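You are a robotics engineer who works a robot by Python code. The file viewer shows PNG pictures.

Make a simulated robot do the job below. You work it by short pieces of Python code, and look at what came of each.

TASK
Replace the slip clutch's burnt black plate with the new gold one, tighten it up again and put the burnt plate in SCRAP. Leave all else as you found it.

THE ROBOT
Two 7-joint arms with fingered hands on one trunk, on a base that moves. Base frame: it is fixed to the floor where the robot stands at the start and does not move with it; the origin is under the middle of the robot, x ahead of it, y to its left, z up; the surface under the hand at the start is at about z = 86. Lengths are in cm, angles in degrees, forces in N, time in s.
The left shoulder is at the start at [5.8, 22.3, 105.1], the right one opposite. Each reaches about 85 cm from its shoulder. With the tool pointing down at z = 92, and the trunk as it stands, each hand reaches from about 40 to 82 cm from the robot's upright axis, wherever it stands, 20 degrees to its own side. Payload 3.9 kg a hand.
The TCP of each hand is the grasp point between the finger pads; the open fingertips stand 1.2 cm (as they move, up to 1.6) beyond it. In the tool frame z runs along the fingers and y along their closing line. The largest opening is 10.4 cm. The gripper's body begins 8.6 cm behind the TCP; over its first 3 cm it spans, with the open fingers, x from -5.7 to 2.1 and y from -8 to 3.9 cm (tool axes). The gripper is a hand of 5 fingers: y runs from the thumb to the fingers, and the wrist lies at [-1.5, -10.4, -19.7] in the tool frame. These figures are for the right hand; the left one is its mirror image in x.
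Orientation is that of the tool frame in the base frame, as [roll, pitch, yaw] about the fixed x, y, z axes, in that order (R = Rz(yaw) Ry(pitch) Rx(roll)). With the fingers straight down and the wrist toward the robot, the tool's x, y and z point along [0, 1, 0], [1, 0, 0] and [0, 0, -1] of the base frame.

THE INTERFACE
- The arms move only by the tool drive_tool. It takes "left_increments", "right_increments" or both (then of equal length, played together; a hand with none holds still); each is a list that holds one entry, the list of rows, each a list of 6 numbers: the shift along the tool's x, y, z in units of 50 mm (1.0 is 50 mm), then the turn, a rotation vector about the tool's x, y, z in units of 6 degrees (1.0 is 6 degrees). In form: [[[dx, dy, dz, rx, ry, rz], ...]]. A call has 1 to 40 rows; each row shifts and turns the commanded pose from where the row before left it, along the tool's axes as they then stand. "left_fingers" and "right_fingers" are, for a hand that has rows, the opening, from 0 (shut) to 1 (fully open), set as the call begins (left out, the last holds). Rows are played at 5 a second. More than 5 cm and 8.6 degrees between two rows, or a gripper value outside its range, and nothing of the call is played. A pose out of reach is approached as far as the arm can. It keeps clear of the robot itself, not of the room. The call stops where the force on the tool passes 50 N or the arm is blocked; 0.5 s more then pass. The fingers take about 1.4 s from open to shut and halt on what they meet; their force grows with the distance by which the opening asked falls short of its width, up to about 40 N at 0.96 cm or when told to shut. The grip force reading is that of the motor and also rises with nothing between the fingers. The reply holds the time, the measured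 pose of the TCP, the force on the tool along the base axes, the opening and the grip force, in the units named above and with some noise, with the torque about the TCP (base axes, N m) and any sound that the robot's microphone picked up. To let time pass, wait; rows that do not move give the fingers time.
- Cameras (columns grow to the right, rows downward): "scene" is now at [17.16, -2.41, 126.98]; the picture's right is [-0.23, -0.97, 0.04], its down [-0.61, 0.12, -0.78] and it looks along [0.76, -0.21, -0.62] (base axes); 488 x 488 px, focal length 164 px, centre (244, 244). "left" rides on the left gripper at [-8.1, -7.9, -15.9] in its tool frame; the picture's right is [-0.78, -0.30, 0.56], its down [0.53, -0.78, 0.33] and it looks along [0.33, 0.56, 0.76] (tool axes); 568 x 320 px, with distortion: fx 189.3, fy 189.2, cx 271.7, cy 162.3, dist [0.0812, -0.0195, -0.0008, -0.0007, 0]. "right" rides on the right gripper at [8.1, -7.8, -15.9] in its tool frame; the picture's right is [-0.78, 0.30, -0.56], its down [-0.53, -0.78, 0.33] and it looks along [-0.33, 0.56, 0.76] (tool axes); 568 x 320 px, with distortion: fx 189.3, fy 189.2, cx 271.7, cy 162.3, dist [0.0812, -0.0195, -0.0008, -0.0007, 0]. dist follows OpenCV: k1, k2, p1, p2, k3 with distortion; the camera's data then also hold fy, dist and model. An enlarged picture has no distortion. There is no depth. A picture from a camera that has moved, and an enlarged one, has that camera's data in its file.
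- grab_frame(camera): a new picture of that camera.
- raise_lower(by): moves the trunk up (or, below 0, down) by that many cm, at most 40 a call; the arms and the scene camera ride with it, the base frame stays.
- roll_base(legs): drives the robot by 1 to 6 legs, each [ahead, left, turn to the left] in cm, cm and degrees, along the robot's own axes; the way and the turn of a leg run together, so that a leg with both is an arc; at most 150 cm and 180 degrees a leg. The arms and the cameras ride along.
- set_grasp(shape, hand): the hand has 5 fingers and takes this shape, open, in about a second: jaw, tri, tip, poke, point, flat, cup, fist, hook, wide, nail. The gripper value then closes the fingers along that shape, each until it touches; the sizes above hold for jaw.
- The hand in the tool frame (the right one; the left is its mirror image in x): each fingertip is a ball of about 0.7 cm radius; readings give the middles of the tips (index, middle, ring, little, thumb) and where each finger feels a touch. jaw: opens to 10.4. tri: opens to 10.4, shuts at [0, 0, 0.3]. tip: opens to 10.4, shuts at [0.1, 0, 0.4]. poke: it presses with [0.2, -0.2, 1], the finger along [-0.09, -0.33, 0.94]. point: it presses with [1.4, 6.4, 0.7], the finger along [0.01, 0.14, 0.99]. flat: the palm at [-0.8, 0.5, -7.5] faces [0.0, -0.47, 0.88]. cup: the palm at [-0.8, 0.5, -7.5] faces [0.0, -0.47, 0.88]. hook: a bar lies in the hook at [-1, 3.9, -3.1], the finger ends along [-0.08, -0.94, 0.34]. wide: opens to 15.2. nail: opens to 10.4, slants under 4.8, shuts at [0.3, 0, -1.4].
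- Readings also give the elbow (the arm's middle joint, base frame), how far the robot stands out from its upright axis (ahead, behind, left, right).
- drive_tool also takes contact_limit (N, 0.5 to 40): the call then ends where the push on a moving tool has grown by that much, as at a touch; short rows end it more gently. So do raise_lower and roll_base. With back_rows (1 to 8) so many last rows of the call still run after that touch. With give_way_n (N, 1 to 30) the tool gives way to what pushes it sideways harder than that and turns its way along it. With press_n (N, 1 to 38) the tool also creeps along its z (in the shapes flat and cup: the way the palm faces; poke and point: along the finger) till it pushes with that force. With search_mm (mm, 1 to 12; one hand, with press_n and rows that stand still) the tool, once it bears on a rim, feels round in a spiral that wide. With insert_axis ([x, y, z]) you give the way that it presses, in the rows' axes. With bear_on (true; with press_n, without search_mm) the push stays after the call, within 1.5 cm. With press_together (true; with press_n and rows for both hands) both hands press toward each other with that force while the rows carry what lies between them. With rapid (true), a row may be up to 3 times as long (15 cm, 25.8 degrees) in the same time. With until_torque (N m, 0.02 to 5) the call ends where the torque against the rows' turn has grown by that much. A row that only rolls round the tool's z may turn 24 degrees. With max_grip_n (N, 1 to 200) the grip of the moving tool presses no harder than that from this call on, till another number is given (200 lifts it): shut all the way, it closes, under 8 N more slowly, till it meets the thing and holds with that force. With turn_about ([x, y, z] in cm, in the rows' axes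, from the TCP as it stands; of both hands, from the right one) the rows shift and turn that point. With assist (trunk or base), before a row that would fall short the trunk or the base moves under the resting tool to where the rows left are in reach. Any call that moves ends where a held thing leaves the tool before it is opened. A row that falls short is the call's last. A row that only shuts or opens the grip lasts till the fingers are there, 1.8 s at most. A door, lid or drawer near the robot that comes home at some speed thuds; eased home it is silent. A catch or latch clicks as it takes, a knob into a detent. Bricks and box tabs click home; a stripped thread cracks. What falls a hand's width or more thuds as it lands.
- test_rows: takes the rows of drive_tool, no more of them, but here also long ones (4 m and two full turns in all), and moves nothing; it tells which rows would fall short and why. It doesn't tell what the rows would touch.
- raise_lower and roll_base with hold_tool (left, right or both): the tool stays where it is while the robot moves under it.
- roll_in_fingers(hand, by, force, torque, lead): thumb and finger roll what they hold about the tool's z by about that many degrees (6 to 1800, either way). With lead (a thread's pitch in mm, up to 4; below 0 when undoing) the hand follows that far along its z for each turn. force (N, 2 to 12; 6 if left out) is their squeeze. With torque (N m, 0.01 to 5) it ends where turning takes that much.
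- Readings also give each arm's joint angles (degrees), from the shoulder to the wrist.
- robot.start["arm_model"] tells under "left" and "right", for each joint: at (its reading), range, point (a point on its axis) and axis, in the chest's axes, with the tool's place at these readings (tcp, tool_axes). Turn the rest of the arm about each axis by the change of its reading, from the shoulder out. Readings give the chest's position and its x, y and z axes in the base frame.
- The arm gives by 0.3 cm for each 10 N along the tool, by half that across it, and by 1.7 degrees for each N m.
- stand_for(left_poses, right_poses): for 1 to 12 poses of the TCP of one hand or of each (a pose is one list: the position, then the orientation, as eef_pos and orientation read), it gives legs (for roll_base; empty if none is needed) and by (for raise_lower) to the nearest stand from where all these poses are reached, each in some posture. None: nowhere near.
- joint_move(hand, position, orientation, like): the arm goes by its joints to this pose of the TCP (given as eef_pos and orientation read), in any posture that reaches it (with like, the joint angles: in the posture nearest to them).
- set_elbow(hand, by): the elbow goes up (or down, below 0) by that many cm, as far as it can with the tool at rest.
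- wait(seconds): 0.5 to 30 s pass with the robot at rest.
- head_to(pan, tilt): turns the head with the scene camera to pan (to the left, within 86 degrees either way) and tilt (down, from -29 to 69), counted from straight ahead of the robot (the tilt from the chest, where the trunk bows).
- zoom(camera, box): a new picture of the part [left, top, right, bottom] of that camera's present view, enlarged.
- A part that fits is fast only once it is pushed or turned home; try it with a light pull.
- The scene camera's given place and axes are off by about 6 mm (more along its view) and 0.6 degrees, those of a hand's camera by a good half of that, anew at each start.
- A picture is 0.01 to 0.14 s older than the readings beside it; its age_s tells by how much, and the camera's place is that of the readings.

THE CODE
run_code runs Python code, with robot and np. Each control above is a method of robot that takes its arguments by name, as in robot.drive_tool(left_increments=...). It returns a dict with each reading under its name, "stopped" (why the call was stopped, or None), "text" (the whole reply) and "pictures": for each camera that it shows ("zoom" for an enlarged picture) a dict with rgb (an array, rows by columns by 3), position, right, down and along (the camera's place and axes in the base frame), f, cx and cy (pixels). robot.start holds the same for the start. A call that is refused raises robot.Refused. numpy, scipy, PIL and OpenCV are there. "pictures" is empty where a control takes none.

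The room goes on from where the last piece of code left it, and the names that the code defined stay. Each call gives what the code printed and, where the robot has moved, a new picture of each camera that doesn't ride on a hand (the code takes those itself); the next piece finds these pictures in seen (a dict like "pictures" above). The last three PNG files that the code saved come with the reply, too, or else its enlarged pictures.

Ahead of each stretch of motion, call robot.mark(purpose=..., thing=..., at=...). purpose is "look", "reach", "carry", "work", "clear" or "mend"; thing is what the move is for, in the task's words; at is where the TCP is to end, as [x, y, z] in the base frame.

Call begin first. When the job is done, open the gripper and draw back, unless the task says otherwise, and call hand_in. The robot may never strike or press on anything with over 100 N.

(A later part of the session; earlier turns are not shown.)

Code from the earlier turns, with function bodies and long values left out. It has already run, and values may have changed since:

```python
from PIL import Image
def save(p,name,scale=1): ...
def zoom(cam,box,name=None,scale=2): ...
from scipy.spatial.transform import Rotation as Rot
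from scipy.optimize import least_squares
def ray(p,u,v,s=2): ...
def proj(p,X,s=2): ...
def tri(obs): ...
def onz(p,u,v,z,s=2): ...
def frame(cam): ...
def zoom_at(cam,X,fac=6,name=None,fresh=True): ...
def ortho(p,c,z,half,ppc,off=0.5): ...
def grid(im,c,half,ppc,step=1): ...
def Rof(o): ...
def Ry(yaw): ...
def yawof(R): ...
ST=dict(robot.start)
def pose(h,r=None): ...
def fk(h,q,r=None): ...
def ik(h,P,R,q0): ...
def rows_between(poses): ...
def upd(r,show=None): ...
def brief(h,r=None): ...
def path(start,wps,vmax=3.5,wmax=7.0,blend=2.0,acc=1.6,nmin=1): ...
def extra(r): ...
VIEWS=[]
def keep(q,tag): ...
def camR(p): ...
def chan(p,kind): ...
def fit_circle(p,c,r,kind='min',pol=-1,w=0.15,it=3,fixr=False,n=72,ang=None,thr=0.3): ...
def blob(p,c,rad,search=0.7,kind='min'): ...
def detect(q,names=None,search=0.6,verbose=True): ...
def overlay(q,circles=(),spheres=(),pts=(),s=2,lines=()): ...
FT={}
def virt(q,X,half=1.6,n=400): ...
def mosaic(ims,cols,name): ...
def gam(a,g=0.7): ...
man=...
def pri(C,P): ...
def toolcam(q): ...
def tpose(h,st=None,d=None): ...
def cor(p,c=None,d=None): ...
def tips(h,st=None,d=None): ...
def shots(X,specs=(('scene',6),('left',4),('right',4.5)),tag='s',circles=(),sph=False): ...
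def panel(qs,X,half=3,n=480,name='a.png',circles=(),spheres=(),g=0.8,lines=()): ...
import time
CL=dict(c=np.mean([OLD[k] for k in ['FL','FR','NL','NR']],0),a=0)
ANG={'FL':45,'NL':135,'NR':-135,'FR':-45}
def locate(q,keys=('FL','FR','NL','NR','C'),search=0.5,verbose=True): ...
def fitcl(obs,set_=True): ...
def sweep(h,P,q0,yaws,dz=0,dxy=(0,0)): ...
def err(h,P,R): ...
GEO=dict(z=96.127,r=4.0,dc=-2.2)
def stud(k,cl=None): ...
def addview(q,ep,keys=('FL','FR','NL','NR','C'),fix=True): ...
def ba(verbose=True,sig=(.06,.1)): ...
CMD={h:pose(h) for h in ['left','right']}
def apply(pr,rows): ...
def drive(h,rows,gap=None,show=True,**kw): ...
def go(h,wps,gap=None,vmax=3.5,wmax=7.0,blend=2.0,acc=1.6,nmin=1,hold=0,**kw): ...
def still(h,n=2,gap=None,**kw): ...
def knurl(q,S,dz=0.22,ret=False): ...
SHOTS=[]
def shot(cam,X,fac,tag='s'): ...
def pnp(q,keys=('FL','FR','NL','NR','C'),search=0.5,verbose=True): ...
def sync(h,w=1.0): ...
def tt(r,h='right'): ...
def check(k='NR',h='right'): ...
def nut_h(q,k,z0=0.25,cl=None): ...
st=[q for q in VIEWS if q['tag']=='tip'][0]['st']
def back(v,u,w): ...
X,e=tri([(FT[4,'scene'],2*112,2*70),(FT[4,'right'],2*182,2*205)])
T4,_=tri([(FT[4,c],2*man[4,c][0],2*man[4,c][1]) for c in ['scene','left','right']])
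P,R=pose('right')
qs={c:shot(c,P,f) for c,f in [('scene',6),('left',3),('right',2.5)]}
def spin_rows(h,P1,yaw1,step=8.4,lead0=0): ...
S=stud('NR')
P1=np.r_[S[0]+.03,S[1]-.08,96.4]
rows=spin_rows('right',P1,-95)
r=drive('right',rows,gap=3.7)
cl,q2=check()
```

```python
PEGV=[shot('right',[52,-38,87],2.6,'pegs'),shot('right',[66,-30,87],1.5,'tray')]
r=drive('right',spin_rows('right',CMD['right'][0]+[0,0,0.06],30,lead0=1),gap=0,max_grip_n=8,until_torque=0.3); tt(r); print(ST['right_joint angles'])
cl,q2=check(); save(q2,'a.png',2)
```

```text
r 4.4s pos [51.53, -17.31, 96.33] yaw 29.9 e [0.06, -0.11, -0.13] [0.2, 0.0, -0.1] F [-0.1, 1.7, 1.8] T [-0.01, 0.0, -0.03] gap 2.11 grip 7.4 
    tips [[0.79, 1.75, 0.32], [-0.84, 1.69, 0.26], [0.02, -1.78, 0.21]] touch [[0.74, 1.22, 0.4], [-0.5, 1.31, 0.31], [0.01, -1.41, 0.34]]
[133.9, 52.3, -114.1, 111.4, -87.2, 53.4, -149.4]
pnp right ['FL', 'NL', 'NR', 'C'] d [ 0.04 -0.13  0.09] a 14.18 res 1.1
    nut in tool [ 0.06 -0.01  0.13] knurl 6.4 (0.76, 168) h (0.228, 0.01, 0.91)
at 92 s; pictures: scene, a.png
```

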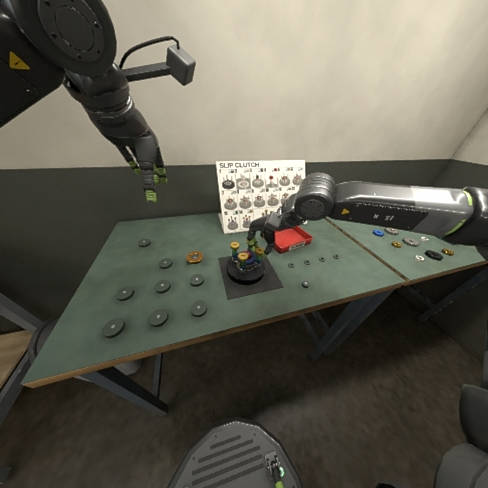

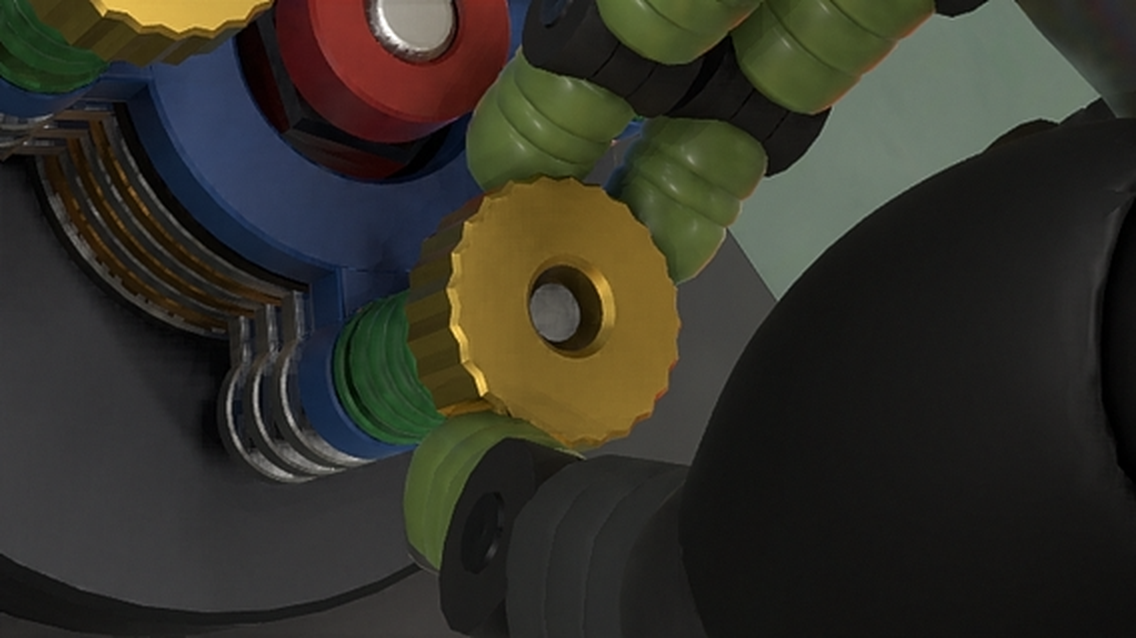

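```python
def quiet_check(k,h='right',z0=None):
    q=shot(h,CL['c'],2.6); cl=pnp(q,keys=[x for x in ('FL','FR','NL','NR','C') if x!=k],verbose=False)
    if cl is None: cl=dict(CL)
    S=stud(k,cl); P,R=pose(h); q2=shot(h,S+[0,0,.4],5); nh=nut_h(q2,k,z0=z0 or NH[k],cl=cl)
    print('    d',(cl['c']-CL['c']).round(2),'a %.1f'%cl['a'],'stud in tool',(R.T@(S-P)).round(2),'h',nh)
    del SHOTS[:-30]
    return cl,nh,q2
NH={k:0.19 for k in ANG}; NH['NR']=0.23; TURN={k:0 for k in ANG}; TURN['NR']=165; PITCH=0.125
BIAS=np.array([0.03,-0.08,0.06])
def grip_z(k): return GEO['z']+NH[k]+BIAS[2]
def undo_cycle(k,y0=-105,y1=38,pull=0.0,force=8):
    S=stud(k); xy=S[:2]+BIAS[:2]
    r=drive('right',spin_rows('right',np.r_[xy,grip_z(k)],y0,lead0=1),gap=3.6)
    if r['stopped']: return r,None
    rise=PITCH*(y1-y0)/360
    r=drive('right',spin_rows('right',np.r_[xy,grip_z(k)+rise+pull],y1,lead0=1)+[[0.]*6]*(2 if pull else 0),gap=0,max_grip_n=force,until_torque=0.25)
    NH[k]+=rise; TURN[k]+=y1-y0
    cl,nh,q2=quiet_check(k); print('    turned',TURN[k],'expected h %.2f'%NH[k])
    return r,(cl,nh,q2)
t0=time.time()
for i in range(4):
    r,o=undo_cycle('NR')
    if r['stopped'] or o is None or abs(o[0]['a']-CL['a'])>1: break
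print(time.time()-t0); save(o[2],'a.png',2)
```

```text
r 5.1s pos [51.52, -17.13, 96.25] yaw -104.9 e [0.05, 0.07, -0.15] [0.2, 0.4, 0.1] F [-1.0, 0.1, 0.4] T [-0.03, -0.03, -0.01] gap 3.58 grip 0.1 
r 4.6s pos [51.39, -17.31, 96.48] yaw 38.0 e [-0.08, -0.11, 0.03] [0.2, 0.0, -0.0] F [-0.4, 1.6, 1.3] T [0.0, 0.0, -0.04] gap 1.93 grip 8.0 
    d [-0.07 -0.17  0.23] a 14.1 stud in tool [ 0.02 -0.    0.14] h (0.289, 0.0, 0.93)
    turned 308 expected h 0.28
r 5.8s pos [51.5, -17.26, 96.09] yaw -105.1 e [0.03, -0.06, -0.36] [0.1, 0.2, -0.1] F [0.1, -1.1, 0.3] T [-0.07, 0.02, 0.02] gap 3.64 grip 0.0 
r 5.1s pos [51.47, -17.13, 96.32] yaw 38.3 e [0.0, 0.07, -0.18] [0.3, -0.2, 0.3] F [1.4, 3.6, -2.0] T [-0.02, -0.01, 0.0] gap 2.06 grip 7.7 
    d [0.06 0.01 0.12] a 14.2 stud in tool [-0.01  0.04  0.09] h (0.334, 0.01, 0.95)
    turned 451 expected h 0.33
r 5.0s pos [51.46, -17.34, 96.36] yaw -105.3 e [-0.01, -0.14, -0.14] [0.1, -0.0, -0.3] F [0.9, 0.0, 0.0] T [0.01, 0.02, 0.0] gap 3.63 grip 0.0 
r 5.2s pos [51.41, -17.12, 96.23] yaw 38.1 e [-0.06, 0.08, -0.32] [-0.1, -0.2, 0.1] F [1.4, 2.0, 0.1] T [0.07, 0.0, -0.05] gap 1.96 grip 8.3 
    d [-0.04 -0.03 -0.  ] a 13.9 stud in tool [-0.01 -0.03  0.12] h (0.405, 0.0, 0.96)
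    turned 594 expected h 0.38
r 4.9s pos [51.39, -17.16, 96.16] yaw -105.0 e [-0.08, 0.04, -0.39] [0.1, -0.0, 0.0] F [-0.1, 0.3, 0.3] T [-0.01, 0.05, 0.0] gap 3.65 grip 0.0 
r 5.0s pos [51.43, -17.15, 96.19] yaw 38.0 e [-0.04, 0.05, -0.41] [-0.1, -0.3, 0.0] F [0.7, 3.4, 0.5] T [0.0, 0.03, -0.03] gap 1.97 grip 7.5 
    d [-0.09 -0.    0.01] a 13.9 stud in tool [ 0.08 -0.04  0.07] h (0.436, 0.01, 0.96)
    turned 737 expected h 0.43
106.34746503829956
at 133 s; pictures: scene, a.png
```

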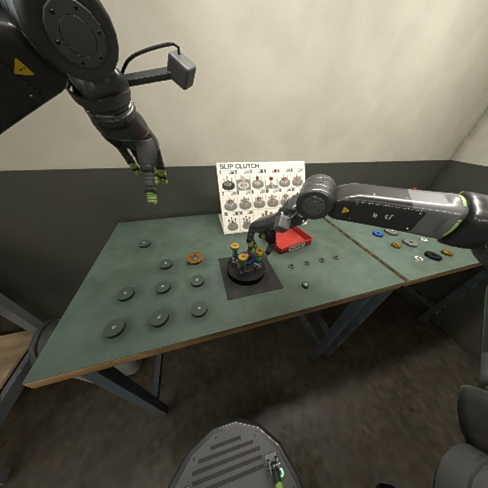

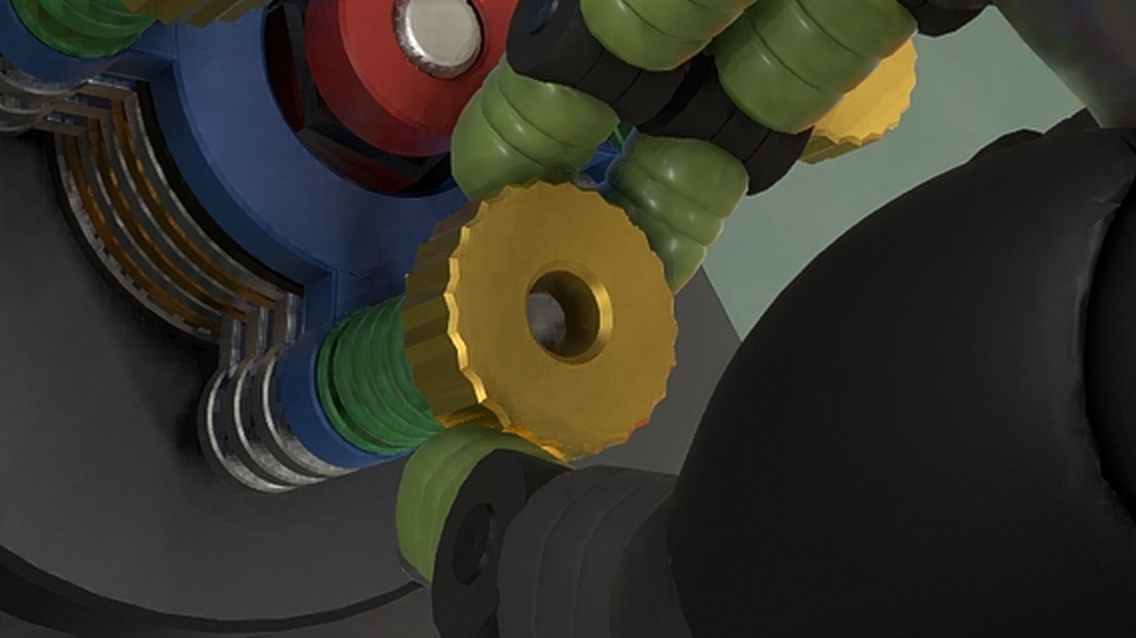

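```python
def true_sync(h,cl,gz=0.8,gxy=0.5,F=None):
    """move my estimate of the commanded pose toward what camera and force tell"""
    P=pose(h)[0]-(cl['c']-CL['c']); F=np.zeros(3) if F is None else np.array(F)
    est=P-F*np.array([.025,.025,.03]); c=CMD[h][0]; CMD[h]=(c+(est-c)*[gxy,gxy,gz],CMD[h][1])
BIAS=np.zeros(3)
def grip_z(k): return GEO['z']+NH[k]-0.12
def undo_cycle(k,y0=-105,y1=38,pull=0.0,force=8):
    S=stud(k); xy=S[:2]
    r=drive('right',spin_rows('right',np.r_[xy,grip_z(k)],y0,lead0=1),gap=3.6,show=False)
    if r['stopped']: brief('right'); return r,None
    cl=pnp(shot('right',CL['c'],2.6),keys=[x for x in ('FL','FR','NL','NR','C') if x!=k],verbose=False)
    P,R=pose('right'); print('  wound: stud in tool',(R.T@(stud(k,cl)-P)).round(2),'a %.1f'%cl['a'],'F',r['right_force'])
    z=CMD['right'][0][2]; true_sync('right',cl,gz=0.0,gxy=0.3)
    rise=PITCH*(y1-y0)/360
    r=drive('right',spin_rows('right',np.r_[xy,z+rise+pull],y1,lead0=1)+[[0.]*6]*(2 if pull else 0),gap=0,max_grip_n=force,until_torque=0.25)
    NH[k]+=rise; TURN[k]+=y1-y0
    cl,nh,q2=quiet_check(k); print('    turned',TURN[k],'expected h %.2f'%NH[k])
    true_sync('right',cl,gz=0.7,gxy=0.3,F=r.get('right_mean force',r['right_force']))
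    return r,(cl,nh,q2)
true_sync('right',o[0],gz=1,gxy=.7,F=r['right_force'])
for i in range(4):
    r,o=undo_cycle('NR',pull=0.2)
    if r['stopped'] or o is None or abs(o[0]['a']-CL['a'])>1 or o[1] is None or o[1][0]>NH['NR']+0.08: break
save(o[2],'a.png',2)
```

```text
wound: stud in tool [0.1  0.05 0.2 ] a 14.0 F [-0.3, -0.5, -0.3]
r 4.9s pos [51.35, -17.18, 96.43] yaw 38.0 e [-0.09, -0.06, -0.24] [0.0, 0.1, 0.0] F [2.86, 0.23, -0.41] T [0.02, -0.01, -0.05] gap 2.16 grip 8.1 
    d [-0.09 -0.02  0.01] a 14.1 stud in tool [0.02 0.03 0.31] h (0.491, 0.0, 0.92)
    turned 880 expected h 0.48
  wound: stud in tool [ 0.08 -0.01  0.49] a 14.1 F [0.0, 0.1, 0.8]
r 4.7s pos [51.43, -17.26, 96.72] yaw 37.8 e [-0.01, -0.14, 0.0] [-0.1, -0.1, -0.2] F [2.68, 0.93, 0.04] T [0.0, -0.03, -0.01] gap 2.06 grip 8.2 
    d [-0.   -0.13  0.05] a 14.0 stud in tool [0.01 0.01 0.56] h (0.552, 0.01, 0.97)
    turned 1023 expected h 0.53
  wound: stud in tool [ 0.11 -0.05  0.49] a 13.8 F [0.5, 0.9, 1.1]
r 4.8s pos [51.44, -17.17, 96.71] yaw 37.8 e [0.0, -0.05, -0.06] [-0.0, 0.0, -0.2] F [2.54, 1.97, -0.12] T [-0.02, 0.03, -0.03] gap 1.89 grip 7.7 
    d [-0.04 -0.03  0.05] a 14.1 stud in tool [ 0.03 -0.01  0.55] h (0.567, 0.0, 0.93)
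    turned 1166 expected h 0.58
  wound: stud in tool [ 0.15 -0.    0.44] a 13.9 F [-0.1, -0.6, -0.5]
r 5.1s pos [51.51, -17.18, 96.68] yaw 37.8 e [0.07, -0.06, -0.14] [-0.1, 0.0, -0.2] F [1.25, -1.85, -0.14] T [-0.02, 0.03, -0.04] gap 2.1 grip 7.8 
    d [ 0.07 -0.01  0.04] a 13.9 stud in tool [0.05 0.04 0.53] h (0.63, 0.01, 0.91)
    turned 1309 expected h 0.63
at 173 s; pictures: scene, a.png
```

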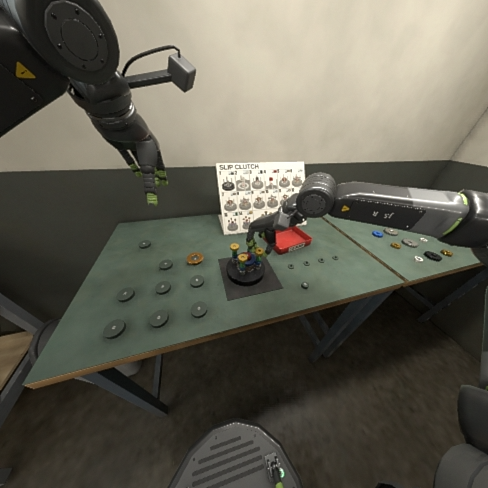

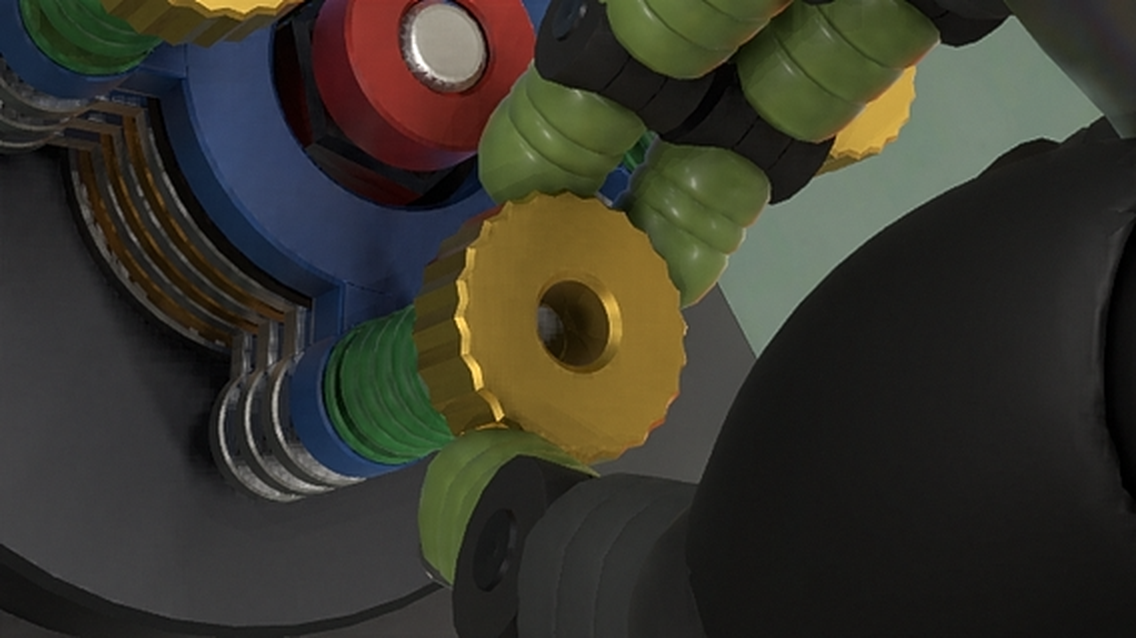

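```python
def undo_cycle(k,y0=-105,y1=38,pull=0.0,force=8):
    S=stud(k); xy=S[:2]
    r=drive('right',spin_rows('right',np.r_[xy,grip_z(k)],y0,lead0=1),gap=3.6,show=False)
    if r['stopped']: brief('right'); return r,None
    cl=pnp(shot('right',CL['c'],2.6),keys=[x for x in ('FL','FR','NL','NR','C') if x!=k],verbose=False)
    P,R=pose('right'); print('  wound: stud in tool',(R.T@(stud(k,cl)-P)).round(2),'a %.1f'%cl['a'],'F',r['right_force'])
    z=CMD['right'][0][2]; true_sync('right',cl,gz=0.0,gxy=0.3)
    rise=PITCH*(y1-y0)/360
    rows=spin_rows('right',np.r_[xy,z+rise],y1,lead0=1)
    if pull:
        for w in rows[-3:]: w[2]-=pull/5/3
    r=drive('right',rows,gap=0,max_grip_n=force,until_torque=0.25)
    NH[k]+=rise; TURN[k]+=y1-y0
    cl,nh,q2=quiet_check(k); print('    turned',TURN[k],'expected h %.2f'%NH[k])
    true_sync('right',cl,gz=0.7,gxy=0.3,F=r.get('right_mean force',r['right_force']))
    return r,(cl,nh,q2)
for i in range(2):
    r,o=undo_cycle('NR',pull=0.35); tt(r)
    if r['stopped'] or o is None or abs(o[0]['a']-CL['a'])>1 or o[1] is None or o[1][0]>NH['NR']+0.08: break
S=stud('NR'); panel({c:shot(c,S,f) for c,f in [('scene',6),('left',5),('right',5)]},S,half=2.5,n=500,g=0.7)
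```

```text
wound: stud in tool [0.15 0.04 0.66] a 13.9 F [-0.7, 0.1, 0.2]
r 4.6s pos [51.48, -17.24, 96.95] yaw 38.0 e [0.04, -0.12, -0.07] [-0.0, -0.1, 0.0] F [2.6, -0.6, -5.0] T [-0.02, -0.06, -0.03] gap 2.19 grip 7.6 
    d [ 0.01 -0.03  0.09] a 14.1 stud in tool [0.09 0.03 0.75] h (0.661, 0.0, 0.87)
    turned 1452 expected h 0.68
    tips [[0.94, 1.77, 0.47], [-0.76, 1.78, 0.43], [0.05, -1.94, 0.31]] touch [[0.87, 1.33, 0.4], [-0.62, 1.28, 0.3], [-0.02, -1.28, 0.24]]
  wound: stud in tool [0.09 0.02 0.69] a 14.0 F [-0.3, 0.5, -0.3]
r 5.8s pos [51.35, -17.22, 97.15] yaw 37.8 e [-0.09, -0.1, 0.08] [0.2, 0.3, -0.2] F [-0.9, 0.2, -1.2] T [0.01, -0.01, 0.0] gap 2.14 grip 6.8 
    d [-0.09 -0.15  0.06] a 14.1 stud in tool [-0.05 -0.03  0.98] h (1.01, 0.06, 0.93)
    turned 1595 expected h 0.73
    tips [[0.91, 1.69, 0.45], [-0.94, 1.72, 0.28], [0.05, -1.87, 0.29]] touch [[0.6, 1.24, 0.34], [-0.74, 1.22, 0.32], [0.0, -1.34, 0.3]]
at 194 s; pictures: scene, a.png
```

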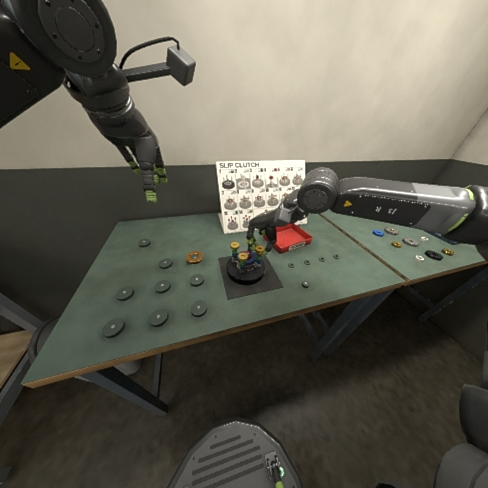

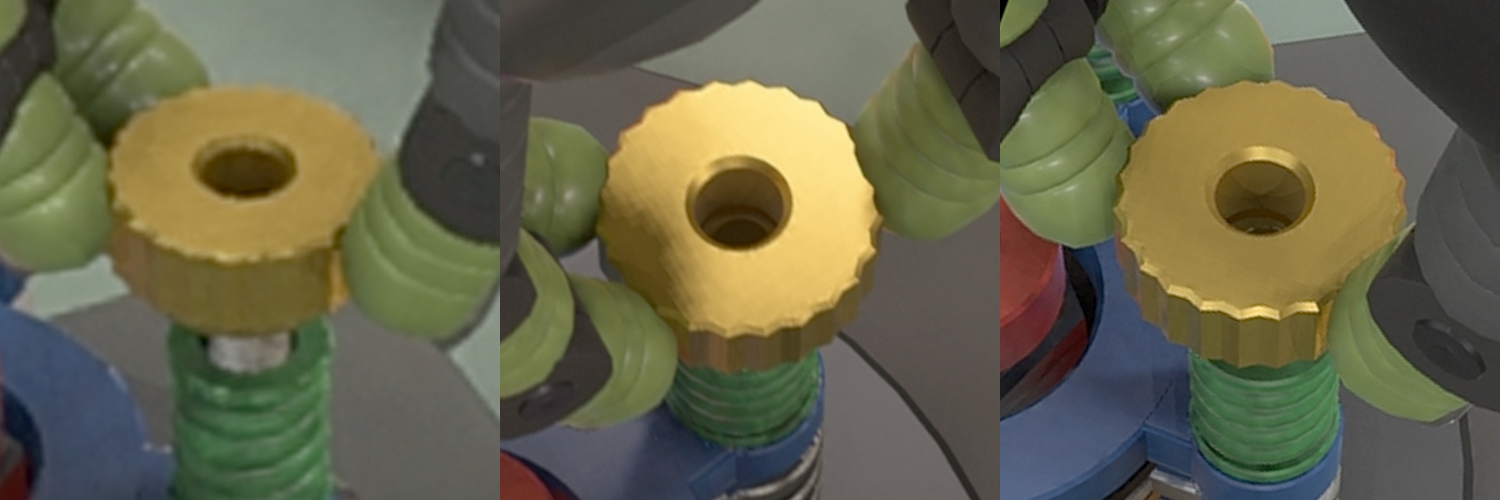

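```python
PARK={'NR':np.array([44.5,-35.3]),'FL':np.array([44.5,-39.8]),'NL':np.array([44.5,-44.3]),'FR':np.array([44.5,-48.8])}
PY=-10
def above(xy,z): return np.r_[np.array(xy)[:2],z]
pk=PARK['NR']; P0,R_0=CMD['right']
robot.mark(purpose='carry',thing='near right thumb nut',at=[pk[0],pk[1],87.3])
wps=[(P0+[0,0,3],R_0),(above(P0[:2]*.45+pk*.55,98),Ry(10)),(above(pk,91.5),Ry(PY)),(above(pk,88.2),Ry(PY))]
print(robot.test_rows(right_increments=[rows_between(path(CMD['right'],wps))])['text'][:100])
r=go('right',wps,blend=3,vmax=3.2,acc=1.0); tt(r)
r=drive('right',[[0,0,0.15/5,0,0,0]]*10,contact_limit=2.5); tt(r)
P=pose('right')[0]; panel({c:shot(c,P,f) for c,f in [('scene',6),('right',4)]},P,half=3.5,n=500,g=0.7)
```

```text
every row is in reach
right fingertips at the last pose, as now bent (base frame): [[46.2, -34.6, 87
r 3.0s pos [44.35, -35.13, 88.38] yaw -9.9 e [-0.15, 0.17, 0.18] [0.2, 0.1, 0.1] F [-0.1, -0.1, 0.3] T [-0.01, 0.0, 0.02] gap 2.07 grip 8.1 
    tips [[0.91, 1.69, 0.45], [-0.93, 1.69, 0.43], [0.05, -1.87, 0.29]] touch [[0.77, 1.28, 0.38], [-0.67, 1.18, 0.34], [0.12, -1.34, 0.31]]
r 2.3s pos [44.26, -35.23, 87.36] yaw -9.9 e [-0.24, 0.07, 0.66] [0.2, 0.1, 0.1] F [0.3, 0.7, 1.3] T [0.02, 0.01, 0.0] gap 2.01 grip 7.8 STOP: stopped in row 9 (right hand): the force on the tool changed by as much as was asked; the commanded pose now lies on the row's line, as far along as the tool got
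    tips [[0.95, 1.7, 0.48], [-0.9, 1.7, 0.31], [-0.13, -1.87, 0.33]] touch [[0.58, 1.24, 0.48], [-0.69, 1.12, 0.35], [0.03, -1.25, 0.3]]
at 199 s; pictures: scene, a.png
```

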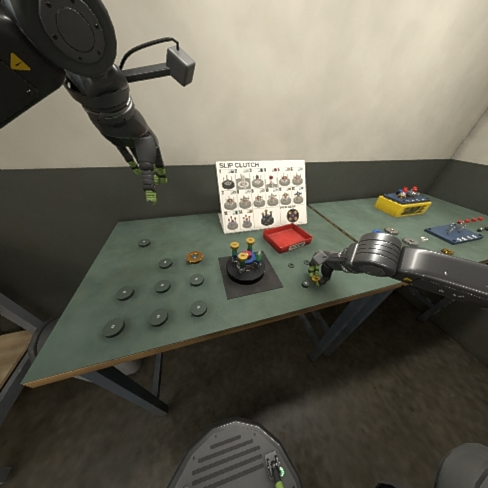

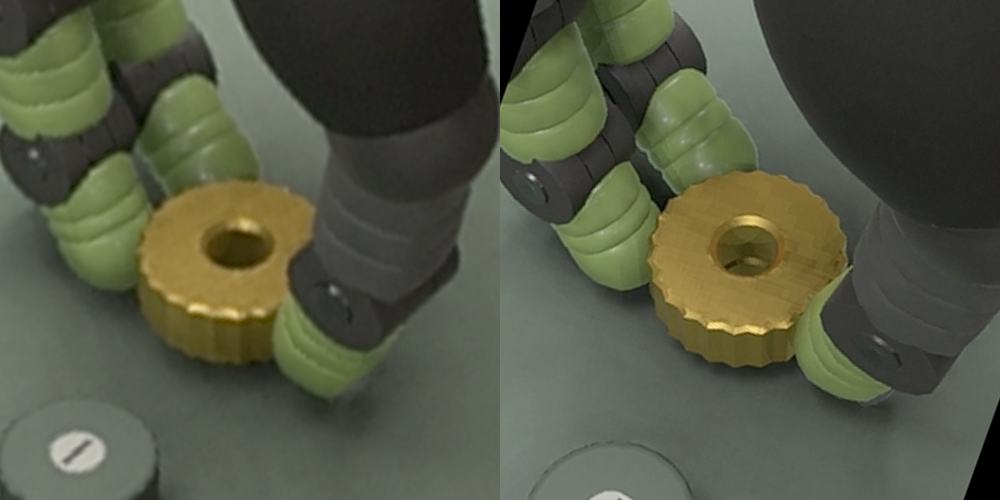

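```python
def drive2(rl,rr,gl=None,gr=None,**kw):
    n=max(len(rl),len(rr)); rl=rl+[[0.]*6]*(n-len(rl)); rr=rr+[[0.]*6]*(n-len(rr))
    a=dict(left_increments=[rl],right_increments=[rr])
    if gl is not None: a['left_fingers']=float(np.clip(gl/10.4,0,1))
    if gr is not None: a['right_fingers']=float(np.clip(gr/10.4,0,1))
    r=upd(robot.drive_tool(**a,**kw))
    for h,rows in (('left',rl),('right',rr)):
        c=apply(CMD[h],rows); p,R=pose(h); print(h[0],'pos',p,'yaw %.1f'%yawof(R),'e',(p-c[0]).round(2),'F',r[h+'_force'],'gap',r[h+'_finger_gap'],r['stopped'] or '')
        CMD[h]=(p,R) if r['stopped'] else c
    return r
def prow(h,wps,**kw): return rows_between(path(CMD[h],wps,**kw))
robot.mark(purpose='clear',thing='near right thumb nut',at=[44.3,-35.2,90])
r=drive('right',[[0.]*6],gap=3.7)
P=pose('right')[0]; qn=shot('right',P,4)
S=stud('FL'); P0,R_0=CMD['right']; Y0=-75
robot.mark(purpose='reach',thing='far left thumb nut of the slip clutch',at=[S[0],S[1],96.2])
wps=[(P0+[0,0,4],R_0),(above(P0[:2]*.6+S[:2]*.4,100.5),Ry(-35)),(above(S,100.5),Ry(Y0)),(above(S,98.3),Ry(Y0))]
rr=prow('right',wps,blend=4,vmax=3.2,wmax=8,acc=1.0); CMD['left']=pose('left'); rl=prow('left',[((54,20,113),Ry(-20))],vmax=2.5,acc=1)
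print(len(rr),len(rl),robot.test_rows(right_increments=[rr],left_increments=[rl+[[0.]*6]*(len(rr)-len(rl))])['text'][:100])
r=drive2(rl,rr)
q=shot('right',CL['c'],2.6); cl=pnp(q); P,R=pose('right'); print(R.T@(stud('FL',cl)-P))
mosaic([Image.fromarray(qn['rgb']),Image.fromarray(q['rgb']),Image.fromarray(frame('left')['rgb'])],2,'a.png')
```

```text
r 1.5s pos [44.25, -35.27, 87.31] yaw -9.9 e [-0.01, -0.04, -0.05] [0.0, 0.0, 0.0] F [0.05, 0.03, 0.48] T [0.01, 0.04, 0.0] gap 3.69 grip 0.1 
15 8 every row is in reach
left fingertips at the last pose, as now bent (base frame): [[59.1, 17.6, 112.
l pos [ 53.86  20.05 113.18] yaw -20.0 e [-0.14  0.05  0.18] F [0.5, -0.6, -0.4] gap 10.32 
r pos [ 55.78 -10.26  98.22] yaw -75.2 e [ 0.21 -0.01 -0.08] F [-0.5, -0.8, -0.1] gap 3.69 
pnp right ['FL', 'C'] d [-0.09 -0.19 -0.05] a 14.43 res 0.4
[-0.352  0.072  2.157]
at 205 s; pictures: scene, a.png
```

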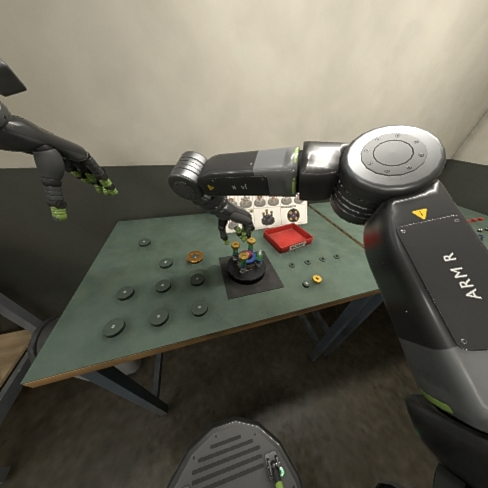

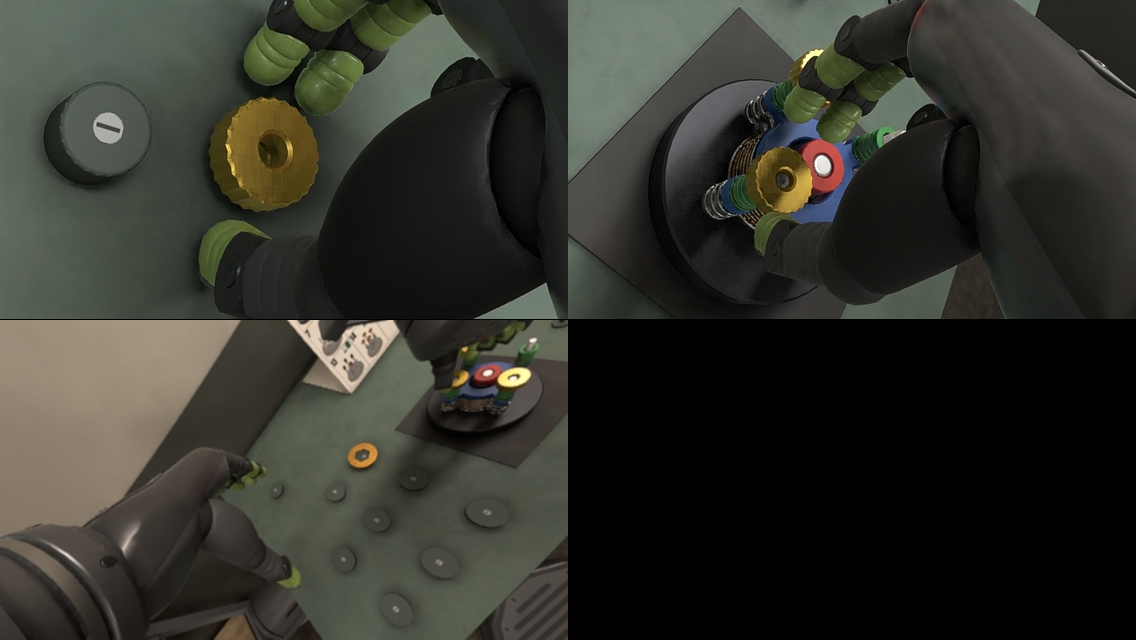

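```python
def rel(k,h='right',verbose=True,z0=None):
    """offset d of stud k as this hand's camera sees it, in the frame of the reading"""
    q=shot(h,(CL['c']+stud(k))/2,2.6); keys=[x for x in ('FL','FR','NL','NR','C') if x!=k or NH[k]<0.3 or NH[k]>1.6]
    o=locate(q,keys,verbose=False); p=cor(q); obs=[(stud(x),proj(p,X,1),.012) for x,X in o.items()]
    S=stud(k); hh=None
    if NH[k]<1.6:
        d0=np.mean([X-stud(x) for x,X in o.items()],0) if o else np.zeros(3)
        f=fit_circle(p,S+d0+[0,0,NH[k]],1.375,kind='gold',w=0.3,ang=np.degrees(np.arctan2(*(S-p['position'])[1::-1]))+np.linspace(-100,100,100),fixr=True)
        if f is not None and f[2]>0.55: obs.append((S+[0,0,NH[k]],proj(p,f[0],1),.04)); hh=f
    if not obs: print('rel: nothing seen'); return None
    X=np.array([a for a,_,_ in obs]); uv=np.array([b for _,b,_ in obs]); sg=np.array([c for _,_,c in obs]); dep=(X-p['position'])@p['along']
    s=least_squares(lambda d:np.r_[((proj(p,X+d,1)-uv)*(dep/p['f']/sg)[:,None]).ravel(),(d[2]-0.05)/0.06],np.zeros(3),loss='soft_l1',f_scale=2); d=s.x
    hm=None
    if hh is not None and o:
        dd=hh[0]-p['position']; t=((S+d-p['position'])[:2]@dd[:2])/(dd[:2]@dd[:2]); hm=float((p['position']+t*dd)[2]-S[2]-d[2])
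    P,R=pose(h)
    if verbose: print('    seen',list(o)+(['nut'] if hh else []),'d',d.round(2),'stud in tool',(R.T@(S+d-P)).round(2),'h',None if hm is None else round(hm,2),'res %.1f'%np.abs(s.fun[:-1]).max())
    del SHOTS[:-30]
    return dict(c=CL['c']+d,a=CL['a'],h=hm,q=q)
def break_loose(k,y_end=38):
    r=drive('right',[[0.]*6],gap=0,max_grip_n=25); tt(r); y0=yawof(CMD['right'][1]); peak=0
    for n in (8,3,3,3,3):
        r=drive('right',[[0,0,0,0,0,-4/6]]*n,until_torque=0.75); tt(r); T=-r['right_torque'][2]
        if r['stopped'] or np.linalg.norm(r['right_force'][:2])>10: return False
        if T<0.08 and yawof(CMD['right'][1])-y0>25: break
    else: return False
    TURN[k]=yawof(CMD['right'][1])-y0-10
    return True
cl=rel('FL'); true_sync('right',cl,gz=.8,gxy=1.0)
r=go('right',[(above(stud('FL'),97.4),Ry(Y0)),(above(stud('FL'),GEO['z']+0.1),Ry(Y0))],vmax=1,acc=.7,blend=.5)
cl=rel('FL'); save(cl['q'],'a.png',2)
```

```text
seen ['FL', 'C', 'nut'] d [-0.08 -0.13  0.03] stud in tool [-0.31  0.04  2.08] h 0.23 res 1.3
r 1.2s pos [55.57, -10.43, 96.36] yaw -75.2 e [-0.0, -0.18, 0.15] [-0.1, -0.0, -0.2] F [-0.5, 1.1, 0.7] T [-0.03, 0.03, 0.0] gap 3.68 grip 0.0 
    seen ['FL', 'C', 'nut'] d [ 0.06 -0.03  0.02] stud in tool [ 0.1  -0.13  0.23] h 0.21 res 1.7
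at 206 s; pictures: scene, a.png
```

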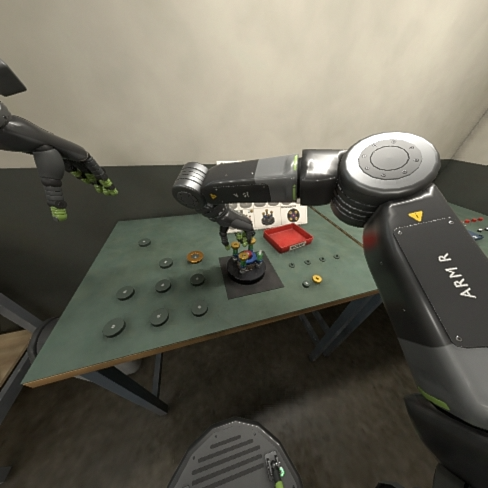

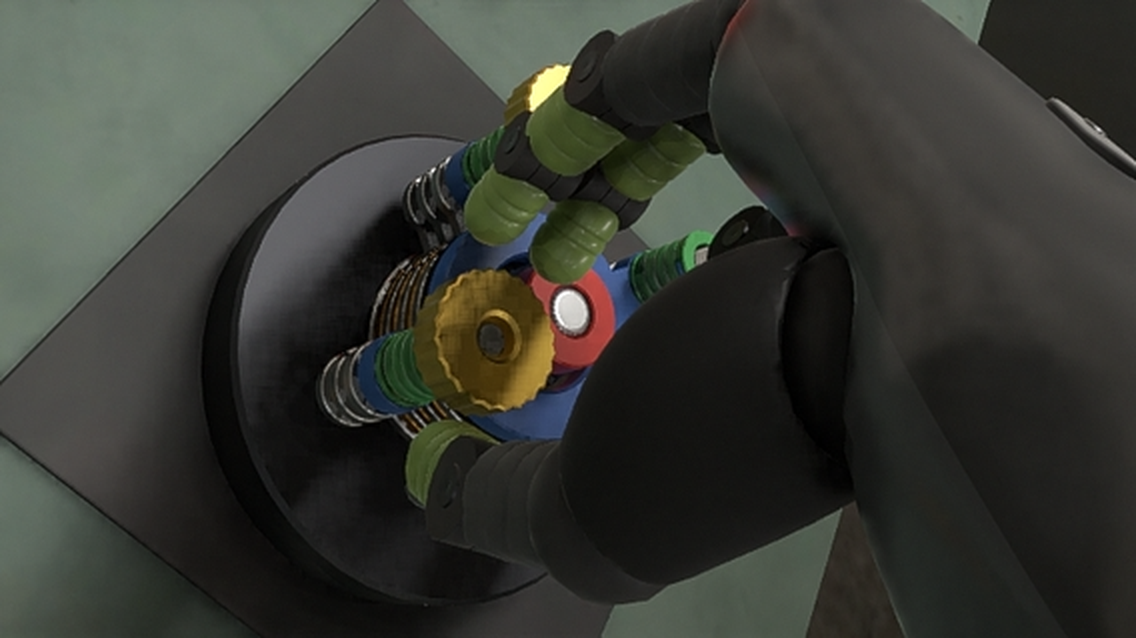

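```python
def break_loose(k):
    S=stud(k); R=CMD['right'][1]; y0=yawof(R)
    rows=rows_between([CMD['right'],(above(S,GEO['z']+0.1),R)])+[[0.]*6]*2
    r=drive('right',rows,gap=0,max_grip_n=25); tt(r)
    for n in (7,3,3,3,3):
        r=drive('right',[[0,0,0,0,0,-4/6]]*n,until_torque=0.75); tt(r); T=-r['right_torque'][2]
        if r['stopped'] or np.linalg.norm(r['right_force'][:2])>10: return False
        if T<0.06 and yawof(CMD['right'][1])-y0>25: break
    else: return False
    TURN[k]=yawof(CMD['right'][1])-y0-10
    return True
robot.mark(purpose='work',thing='far left thumb nut of the slip clutch',at=[S[0],S[1],96.9])
true_sync('right',cl,gz=.7,gxy=.7)
ok=break_loose('FL'); print(ok); cl=rel('FL'); print(knurl(shot('right',stud('FL'),5),stud('FL',cl)))
o=locate(shot('scene',CL['c']-[0,0,2],6),('C','NR','NL')); save(cl['q'],'a.png',2)
```

```text
r 1.2s pos [55.82, -10.34, 96.23] yaw -75.2 e [0.25, -0.09, 0.02] [-0.1, 0.1, -0.2] F [0.25, 0.38, 0.37] T [0.02, 0.01, -0.01] gap 2.07 grip 22.8 
    tips [[0.94, 1.58, 0.39], [-0.92, 1.74, 0.41], [-0.04, -1.81, 0.34]] touch [[0.61, 1.28, 0.49], [-0.66, 1.24, 0.35], [-0.04, -1.47, 0.33]]
r 2.0s pos [55.48, -10.39, 96.08] yaw -47.5 e [-0.09, -0.14, -0.13] [-0.2, 0.1, -0.5] F [-2.4, 0.1, 0.0] T [0.0, 0.0, -0.27] gap 1.78 grip 25.5 
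    tips [[0.9, 1.71, 0.34], [-0.97, 1.42, 0.33], [0.58, -1.83, 0.32]] touch [[0.68, 1.21, 0.38], [-0.57, 1.11, 0.21], [0.47, -1.32, 0.29]]
r 1.1s pos [55.7, -9.97, 96.07] yaw -35.2 e [0.13, 0.28, -0.14] [-0.0, -0.0, -0.2] F [4.3, 4.0, 0.6] T [-0.05, -0.12, 0.02] gap 1.69 grip 24.8 
    tips [[0.88, 1.37, 0.24], [-0.8, 1.82, 0.38], [-1.17, -1.52, 0.1]] touch [[0.63, 1.13, 0.32], [-0.73, 1.43, 0.42], [-0.95, -1.11, 0.14]]
True
    seen ['FL', 'FR', 'NL', 'nut'] d [ 0.03 -0.02  0.03] stud in tool [-0.3   0.09 -0.07] h 0.19 res 2.4
(2.2, 0.73, 130)
scene {'NR': [51.46, -17.11], 'NL': [50.11, -11.61]}
at 211 s; pictures: scene, a.png
```

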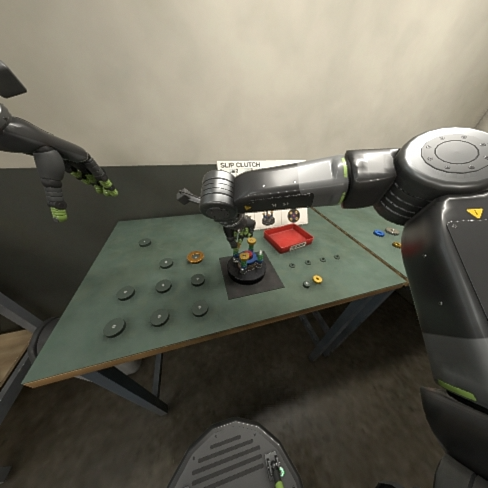

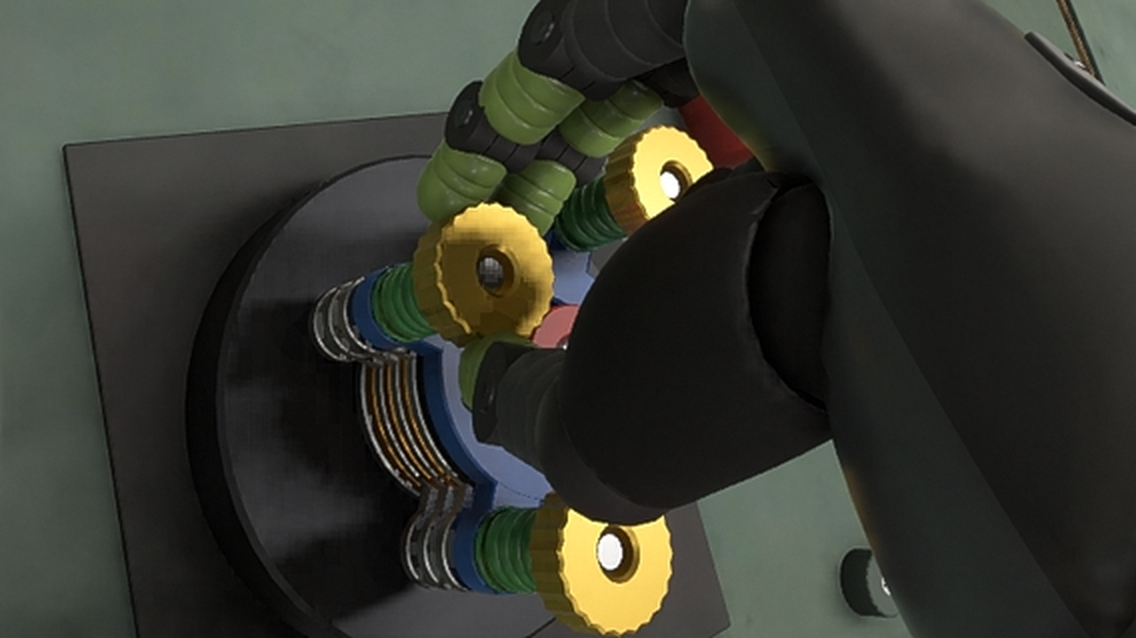

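```python
def finish_stroke(k,y1=38):
    y0=yawof(CMD['right'][1]); rise=PITCH*(y1-y0)/360
    r=drive('right',spin_rows('right',above(stud(k),grip_z(k)+rise),y1,lead0=1),gap=0,max_grip_n=8,until_torque=0.3); tt(r)
    TURN[k]+=y1-y0; NH[k]=0.19+PITCH*TURN[k]/360; cl=rel(k)
    if cl: true_sync('right',cl,gz=0.7,gxy=0.3,F=r['right_force'])
    return r
def undo_cycle(k,y0=-105,y1=38,pull=0.0,force=8):
    xy=stud(k)[:2]
    r=drive('right',spin_rows('right',np.r_[xy,grip_z(k)+(0.1 if pull else 0)],y0,lead0=1),gap=3.6,show=False)
    if r['stopped']: brief('right'); return r,None
    cl=rel(k,verbose=False); P,R=pose('right'); e=R.T@(stud(k,cl)-P) if cl else np.zeros(3)
    print('  wound: stud in tool',e.round(2),'F',r['right_force'])
    if np.abs(e[:2]).max()>0.35: return r,None
    z=CMD['right'][0][2]
    if cl: true_sync('right',cl,gz=0.0,gxy=0.3)
    rise=PITCH*(y1-y0)/360
    rows=spin_rows('right',np.r_[xy,z+rise],y1,lead0=1)
    if pull:
        for w in rows[-3:]: w[2]-=pull/5/3
    r=drive('right',rows,gap=0,max_grip_n=force,until_torque=0.25)
    NH[k]+=rise; TURN[k]+=y1-y0
    cl=rel(k); print('    turned %.0f'%TURN[k],'expected h %.2f'%NH[k])
    if cl: true_sync('right',cl,gz=0.7,gxy=0.3,F=r['right_force'])
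    return r,cl
def run_up(k,y0=-105,y1=38,upto=1400):
    while TURN[k]+y1-y0<upto:
        r,cl=undo_cycle(k,y0,y1)
        if r['stopped'] or cl is None or np.linalg.norm(r['right_force'])>9 or np.abs(cl['c']-CL['c']).max()>0.35: print('HALT'); return False
    return True
r=finish_stroke('FL')
print(robot.test_rows(right_increments=[spin_rows('right',CMD['right'][0],-105)])['text'][:200])
ok=run_up('FL'); print(ok,ST['right_joint angles'])
S=stud('FL'); panel({c:shot(c,S,f) for c,f in [('scene',6),('left',5),('right',5)]},S,half=2.5,n=400,g=0.7)
```

```text
r 2.9s pos [55.66, -10.36, 96.31] yaw 37.9 e [0.09, -0.11, 0.1] [-0.3, 0.0, -0.1] F [1.3, 0.1, 1.1] T [0.0, 0.05, -0.01] gap 1.95 grip 8.1 
    tips [[0.76, 1.71, 0.45], [-0.84, 1.72, 0.34], [-0.08, -1.92, 0.31]] touch [[0.53, 1.3, 0.35], [-0.59, 1.32, 0.39], [-0.13, -1.35, 0.27]]
    seen ['FL', 'NL', 'C', 'nut'] d [ 0.06 -0.05  0.09] stud in tool [0.06 0.01 0.11] h 0.2 res 1.7
every row is in reach
right fingertips at the last pose, as now bent (base frame): [[55.9, -12.2, 95.8], [54.4, -11.7, 95.8], [53.3, -9.2, 102.7], [52.2, -8.7, 103.3], [56.0, -8.5, 95.9]]
  wound: stud in tool [0.05 0.02 0.08] F [0.2, -0.6, -0.8]
r 5.7s pos [55.68, -10.3, 96.29] yaw 37.4 e [0.11, -0.05, 0.02] [0.1, -0.1, -0.6] F [-1.3, -3.2, 0.6] T [-0.03, -0.02, -0.01] gap 2.2 grip 8.3 
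    seen ['FL', 'NL', 'C', 'nut'] d [ 0.11 -0.07  0.13] stud in tool [-0.01 -0.01  0.05] h 0.28 res 1.1
    turned 246 expected h 0.28
  wound: stud in tool [0.03 0.05 0.07] F [0.5, -0.5, -0.8]
r 5.0s pos [55.67, -10.49, 96.16] yaw 37.5 e [0.1, -0.24, -0.15] [-0.3, -0.1, -0.5] F [-0.5, -1.0, 1.4] T [-0.02, 0.02, -0.02] gap 2.13 grip 7.9 
    seen ['NL', 'C', 'nut'] d [ 0.06 -0.17  0.05] stud in tool [ 0.08  0.01 -0.  ] h 0.28 res 0.6
    turned 389 expected h 0.33
  wound: stud in tool [ 0.1  -0.01  0.18] F [-0.3, -0.1, 0.2]
r 4.6s pos [55.71, -10.33, 96.34] yaw 37.9 e [0.14, -0.08, -0.02] [-0.4, -0.0, -0.1] F [-0.7, -2.0, 0.4] T [-0.05, 0.01, -0.05] gap 2.08 grip 5.6 
    seen ['NL', 'C', 'nut'] d [ 0.11 -0.07  0.07] stud in tool [ 0.02 -0.02  0.16] h 0.35 res 0.7
    turned 532 expected h 0.37
  wound: stud in tool [-0.01 -0.01  0.15] F [0.0, 0.9, 0.1]
r 5.1s pos [55.67, -10.36, 96.35] yaw 37.8 e [0.1, -0.11, -0.06] [-0.2, -0.1, -0.2] F [0.3, 1.2, 0.9] T [0.02, 0.01, -0.03] gap 2.24 grip 8.0 
    seen ['NL', 'C', 'nut'] d [ 0.1  -0.07  0.07] stud in tool [0.03 0.02 0.17] h 0.39 res 0.9
    turned 675 expected h 0.42
  wound: stud in tool [-0.02 -0.02  0.38] F [0.8, -0.2, -0.1]
r 4.7s pos [55.66, -10.48, 96.54] yaw 37.9 e [0.09, -0.23, 0.08] [-0.1, 0.0, -0.1] F [-0.2, 2.2, -0.5] T [0.0, 0.02, 0.0] gap 2.11 grip 7.9 
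    seen ['NL', 'C', 'nut'] d [ 0.1  -0.21  0.08] stud in tool [0.01 0.02 0.35] h 0.45 res 1.1
    turned 818 expected h 0.47
  wound: stud in tool [0.11 0.02 0.33] F [-0.1, 0.3, 0.6]
r 5.1s pos [55.67, -10.44, 96.48] yaw 37.7 e [0.1, -0.19, -0.03] [-0.3, 0.0, -0.3] F [1.1, 0.8, 1.2] T [-0.02, 0.02, -0.03] gap 2.22 grip 8.0 
    seen ['NL', 'C', 'nut'] d [ 0.08 -0.14  0.05] stud in tool [0.05 0.02 0.32] h 0.48 res 0.6
    turned 961 expected h 0.52
  wound: stud in tool [ 0.06 -0.05  0.24] F [0.7, 0.3, 0.2]
r 4.6s pos [55.6, -10.33, 96.39] yaw 37.7 e [0.03, -0.08, -0.17] [-0.2, 0.1, -0.3] F [1.5, 1.3, -0.4] T [0.02, -0.01, -0.03] gap 2.3 grip 8.3 
    seen ['NL', 'C', 'nut'] d [-0.   -0.08  0.04] stud in tool [ 0.02 -0.02  0.24] h 0.5 res 0.9
    turned 1104 expected h 0.57
  wound: stud in tool [ 0.01 -0.    0.55] F [0.0, 0.4, -0.6]
r 5.2s pos [55.54, -10.31, 96.7] yaw 37.5 e [-0.03, -0.06, 0.09] [-0.2, -0.0, -0.5] F [0.3, 0.6, 1.2] T [0.02, -0.01, -0.05] gap 2.1 grip 7.3 
    seen ['NL', 'C', 'nut'] d [-0.11 -0.07  0.07] stud in tool [ 0.04 -0.06  0.52] h 0.58 res 0.9
    turned 1247 expected h 0.62
  wound: stud in tool [ 0.03 -0.05  0.51] F [0.5, 0.6, -0.7]
r 4.7s pos [55.7, -10.49, 96.73] yaw 37.8 e [0.13, -0.24, 0.07] [-0.1, -0.1, -0.2] F [0.7, 1.1, 0.5] T [0.02, -0.03, -0.03] gap 2.2 grip 8.2 
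    seen ['NL', 'C', 'nut'] d [ 0.04 -0.15  0.07] stud in tool [ 0.13 -0.02  0.55] h 0.64 res 0.7
    turned 1390 expected h 0.67
True [127.0, 39.7, -108.1, 98.8, -82.7, 52.4, -157.7]
at 306 s; pictures: scene, a.png
```

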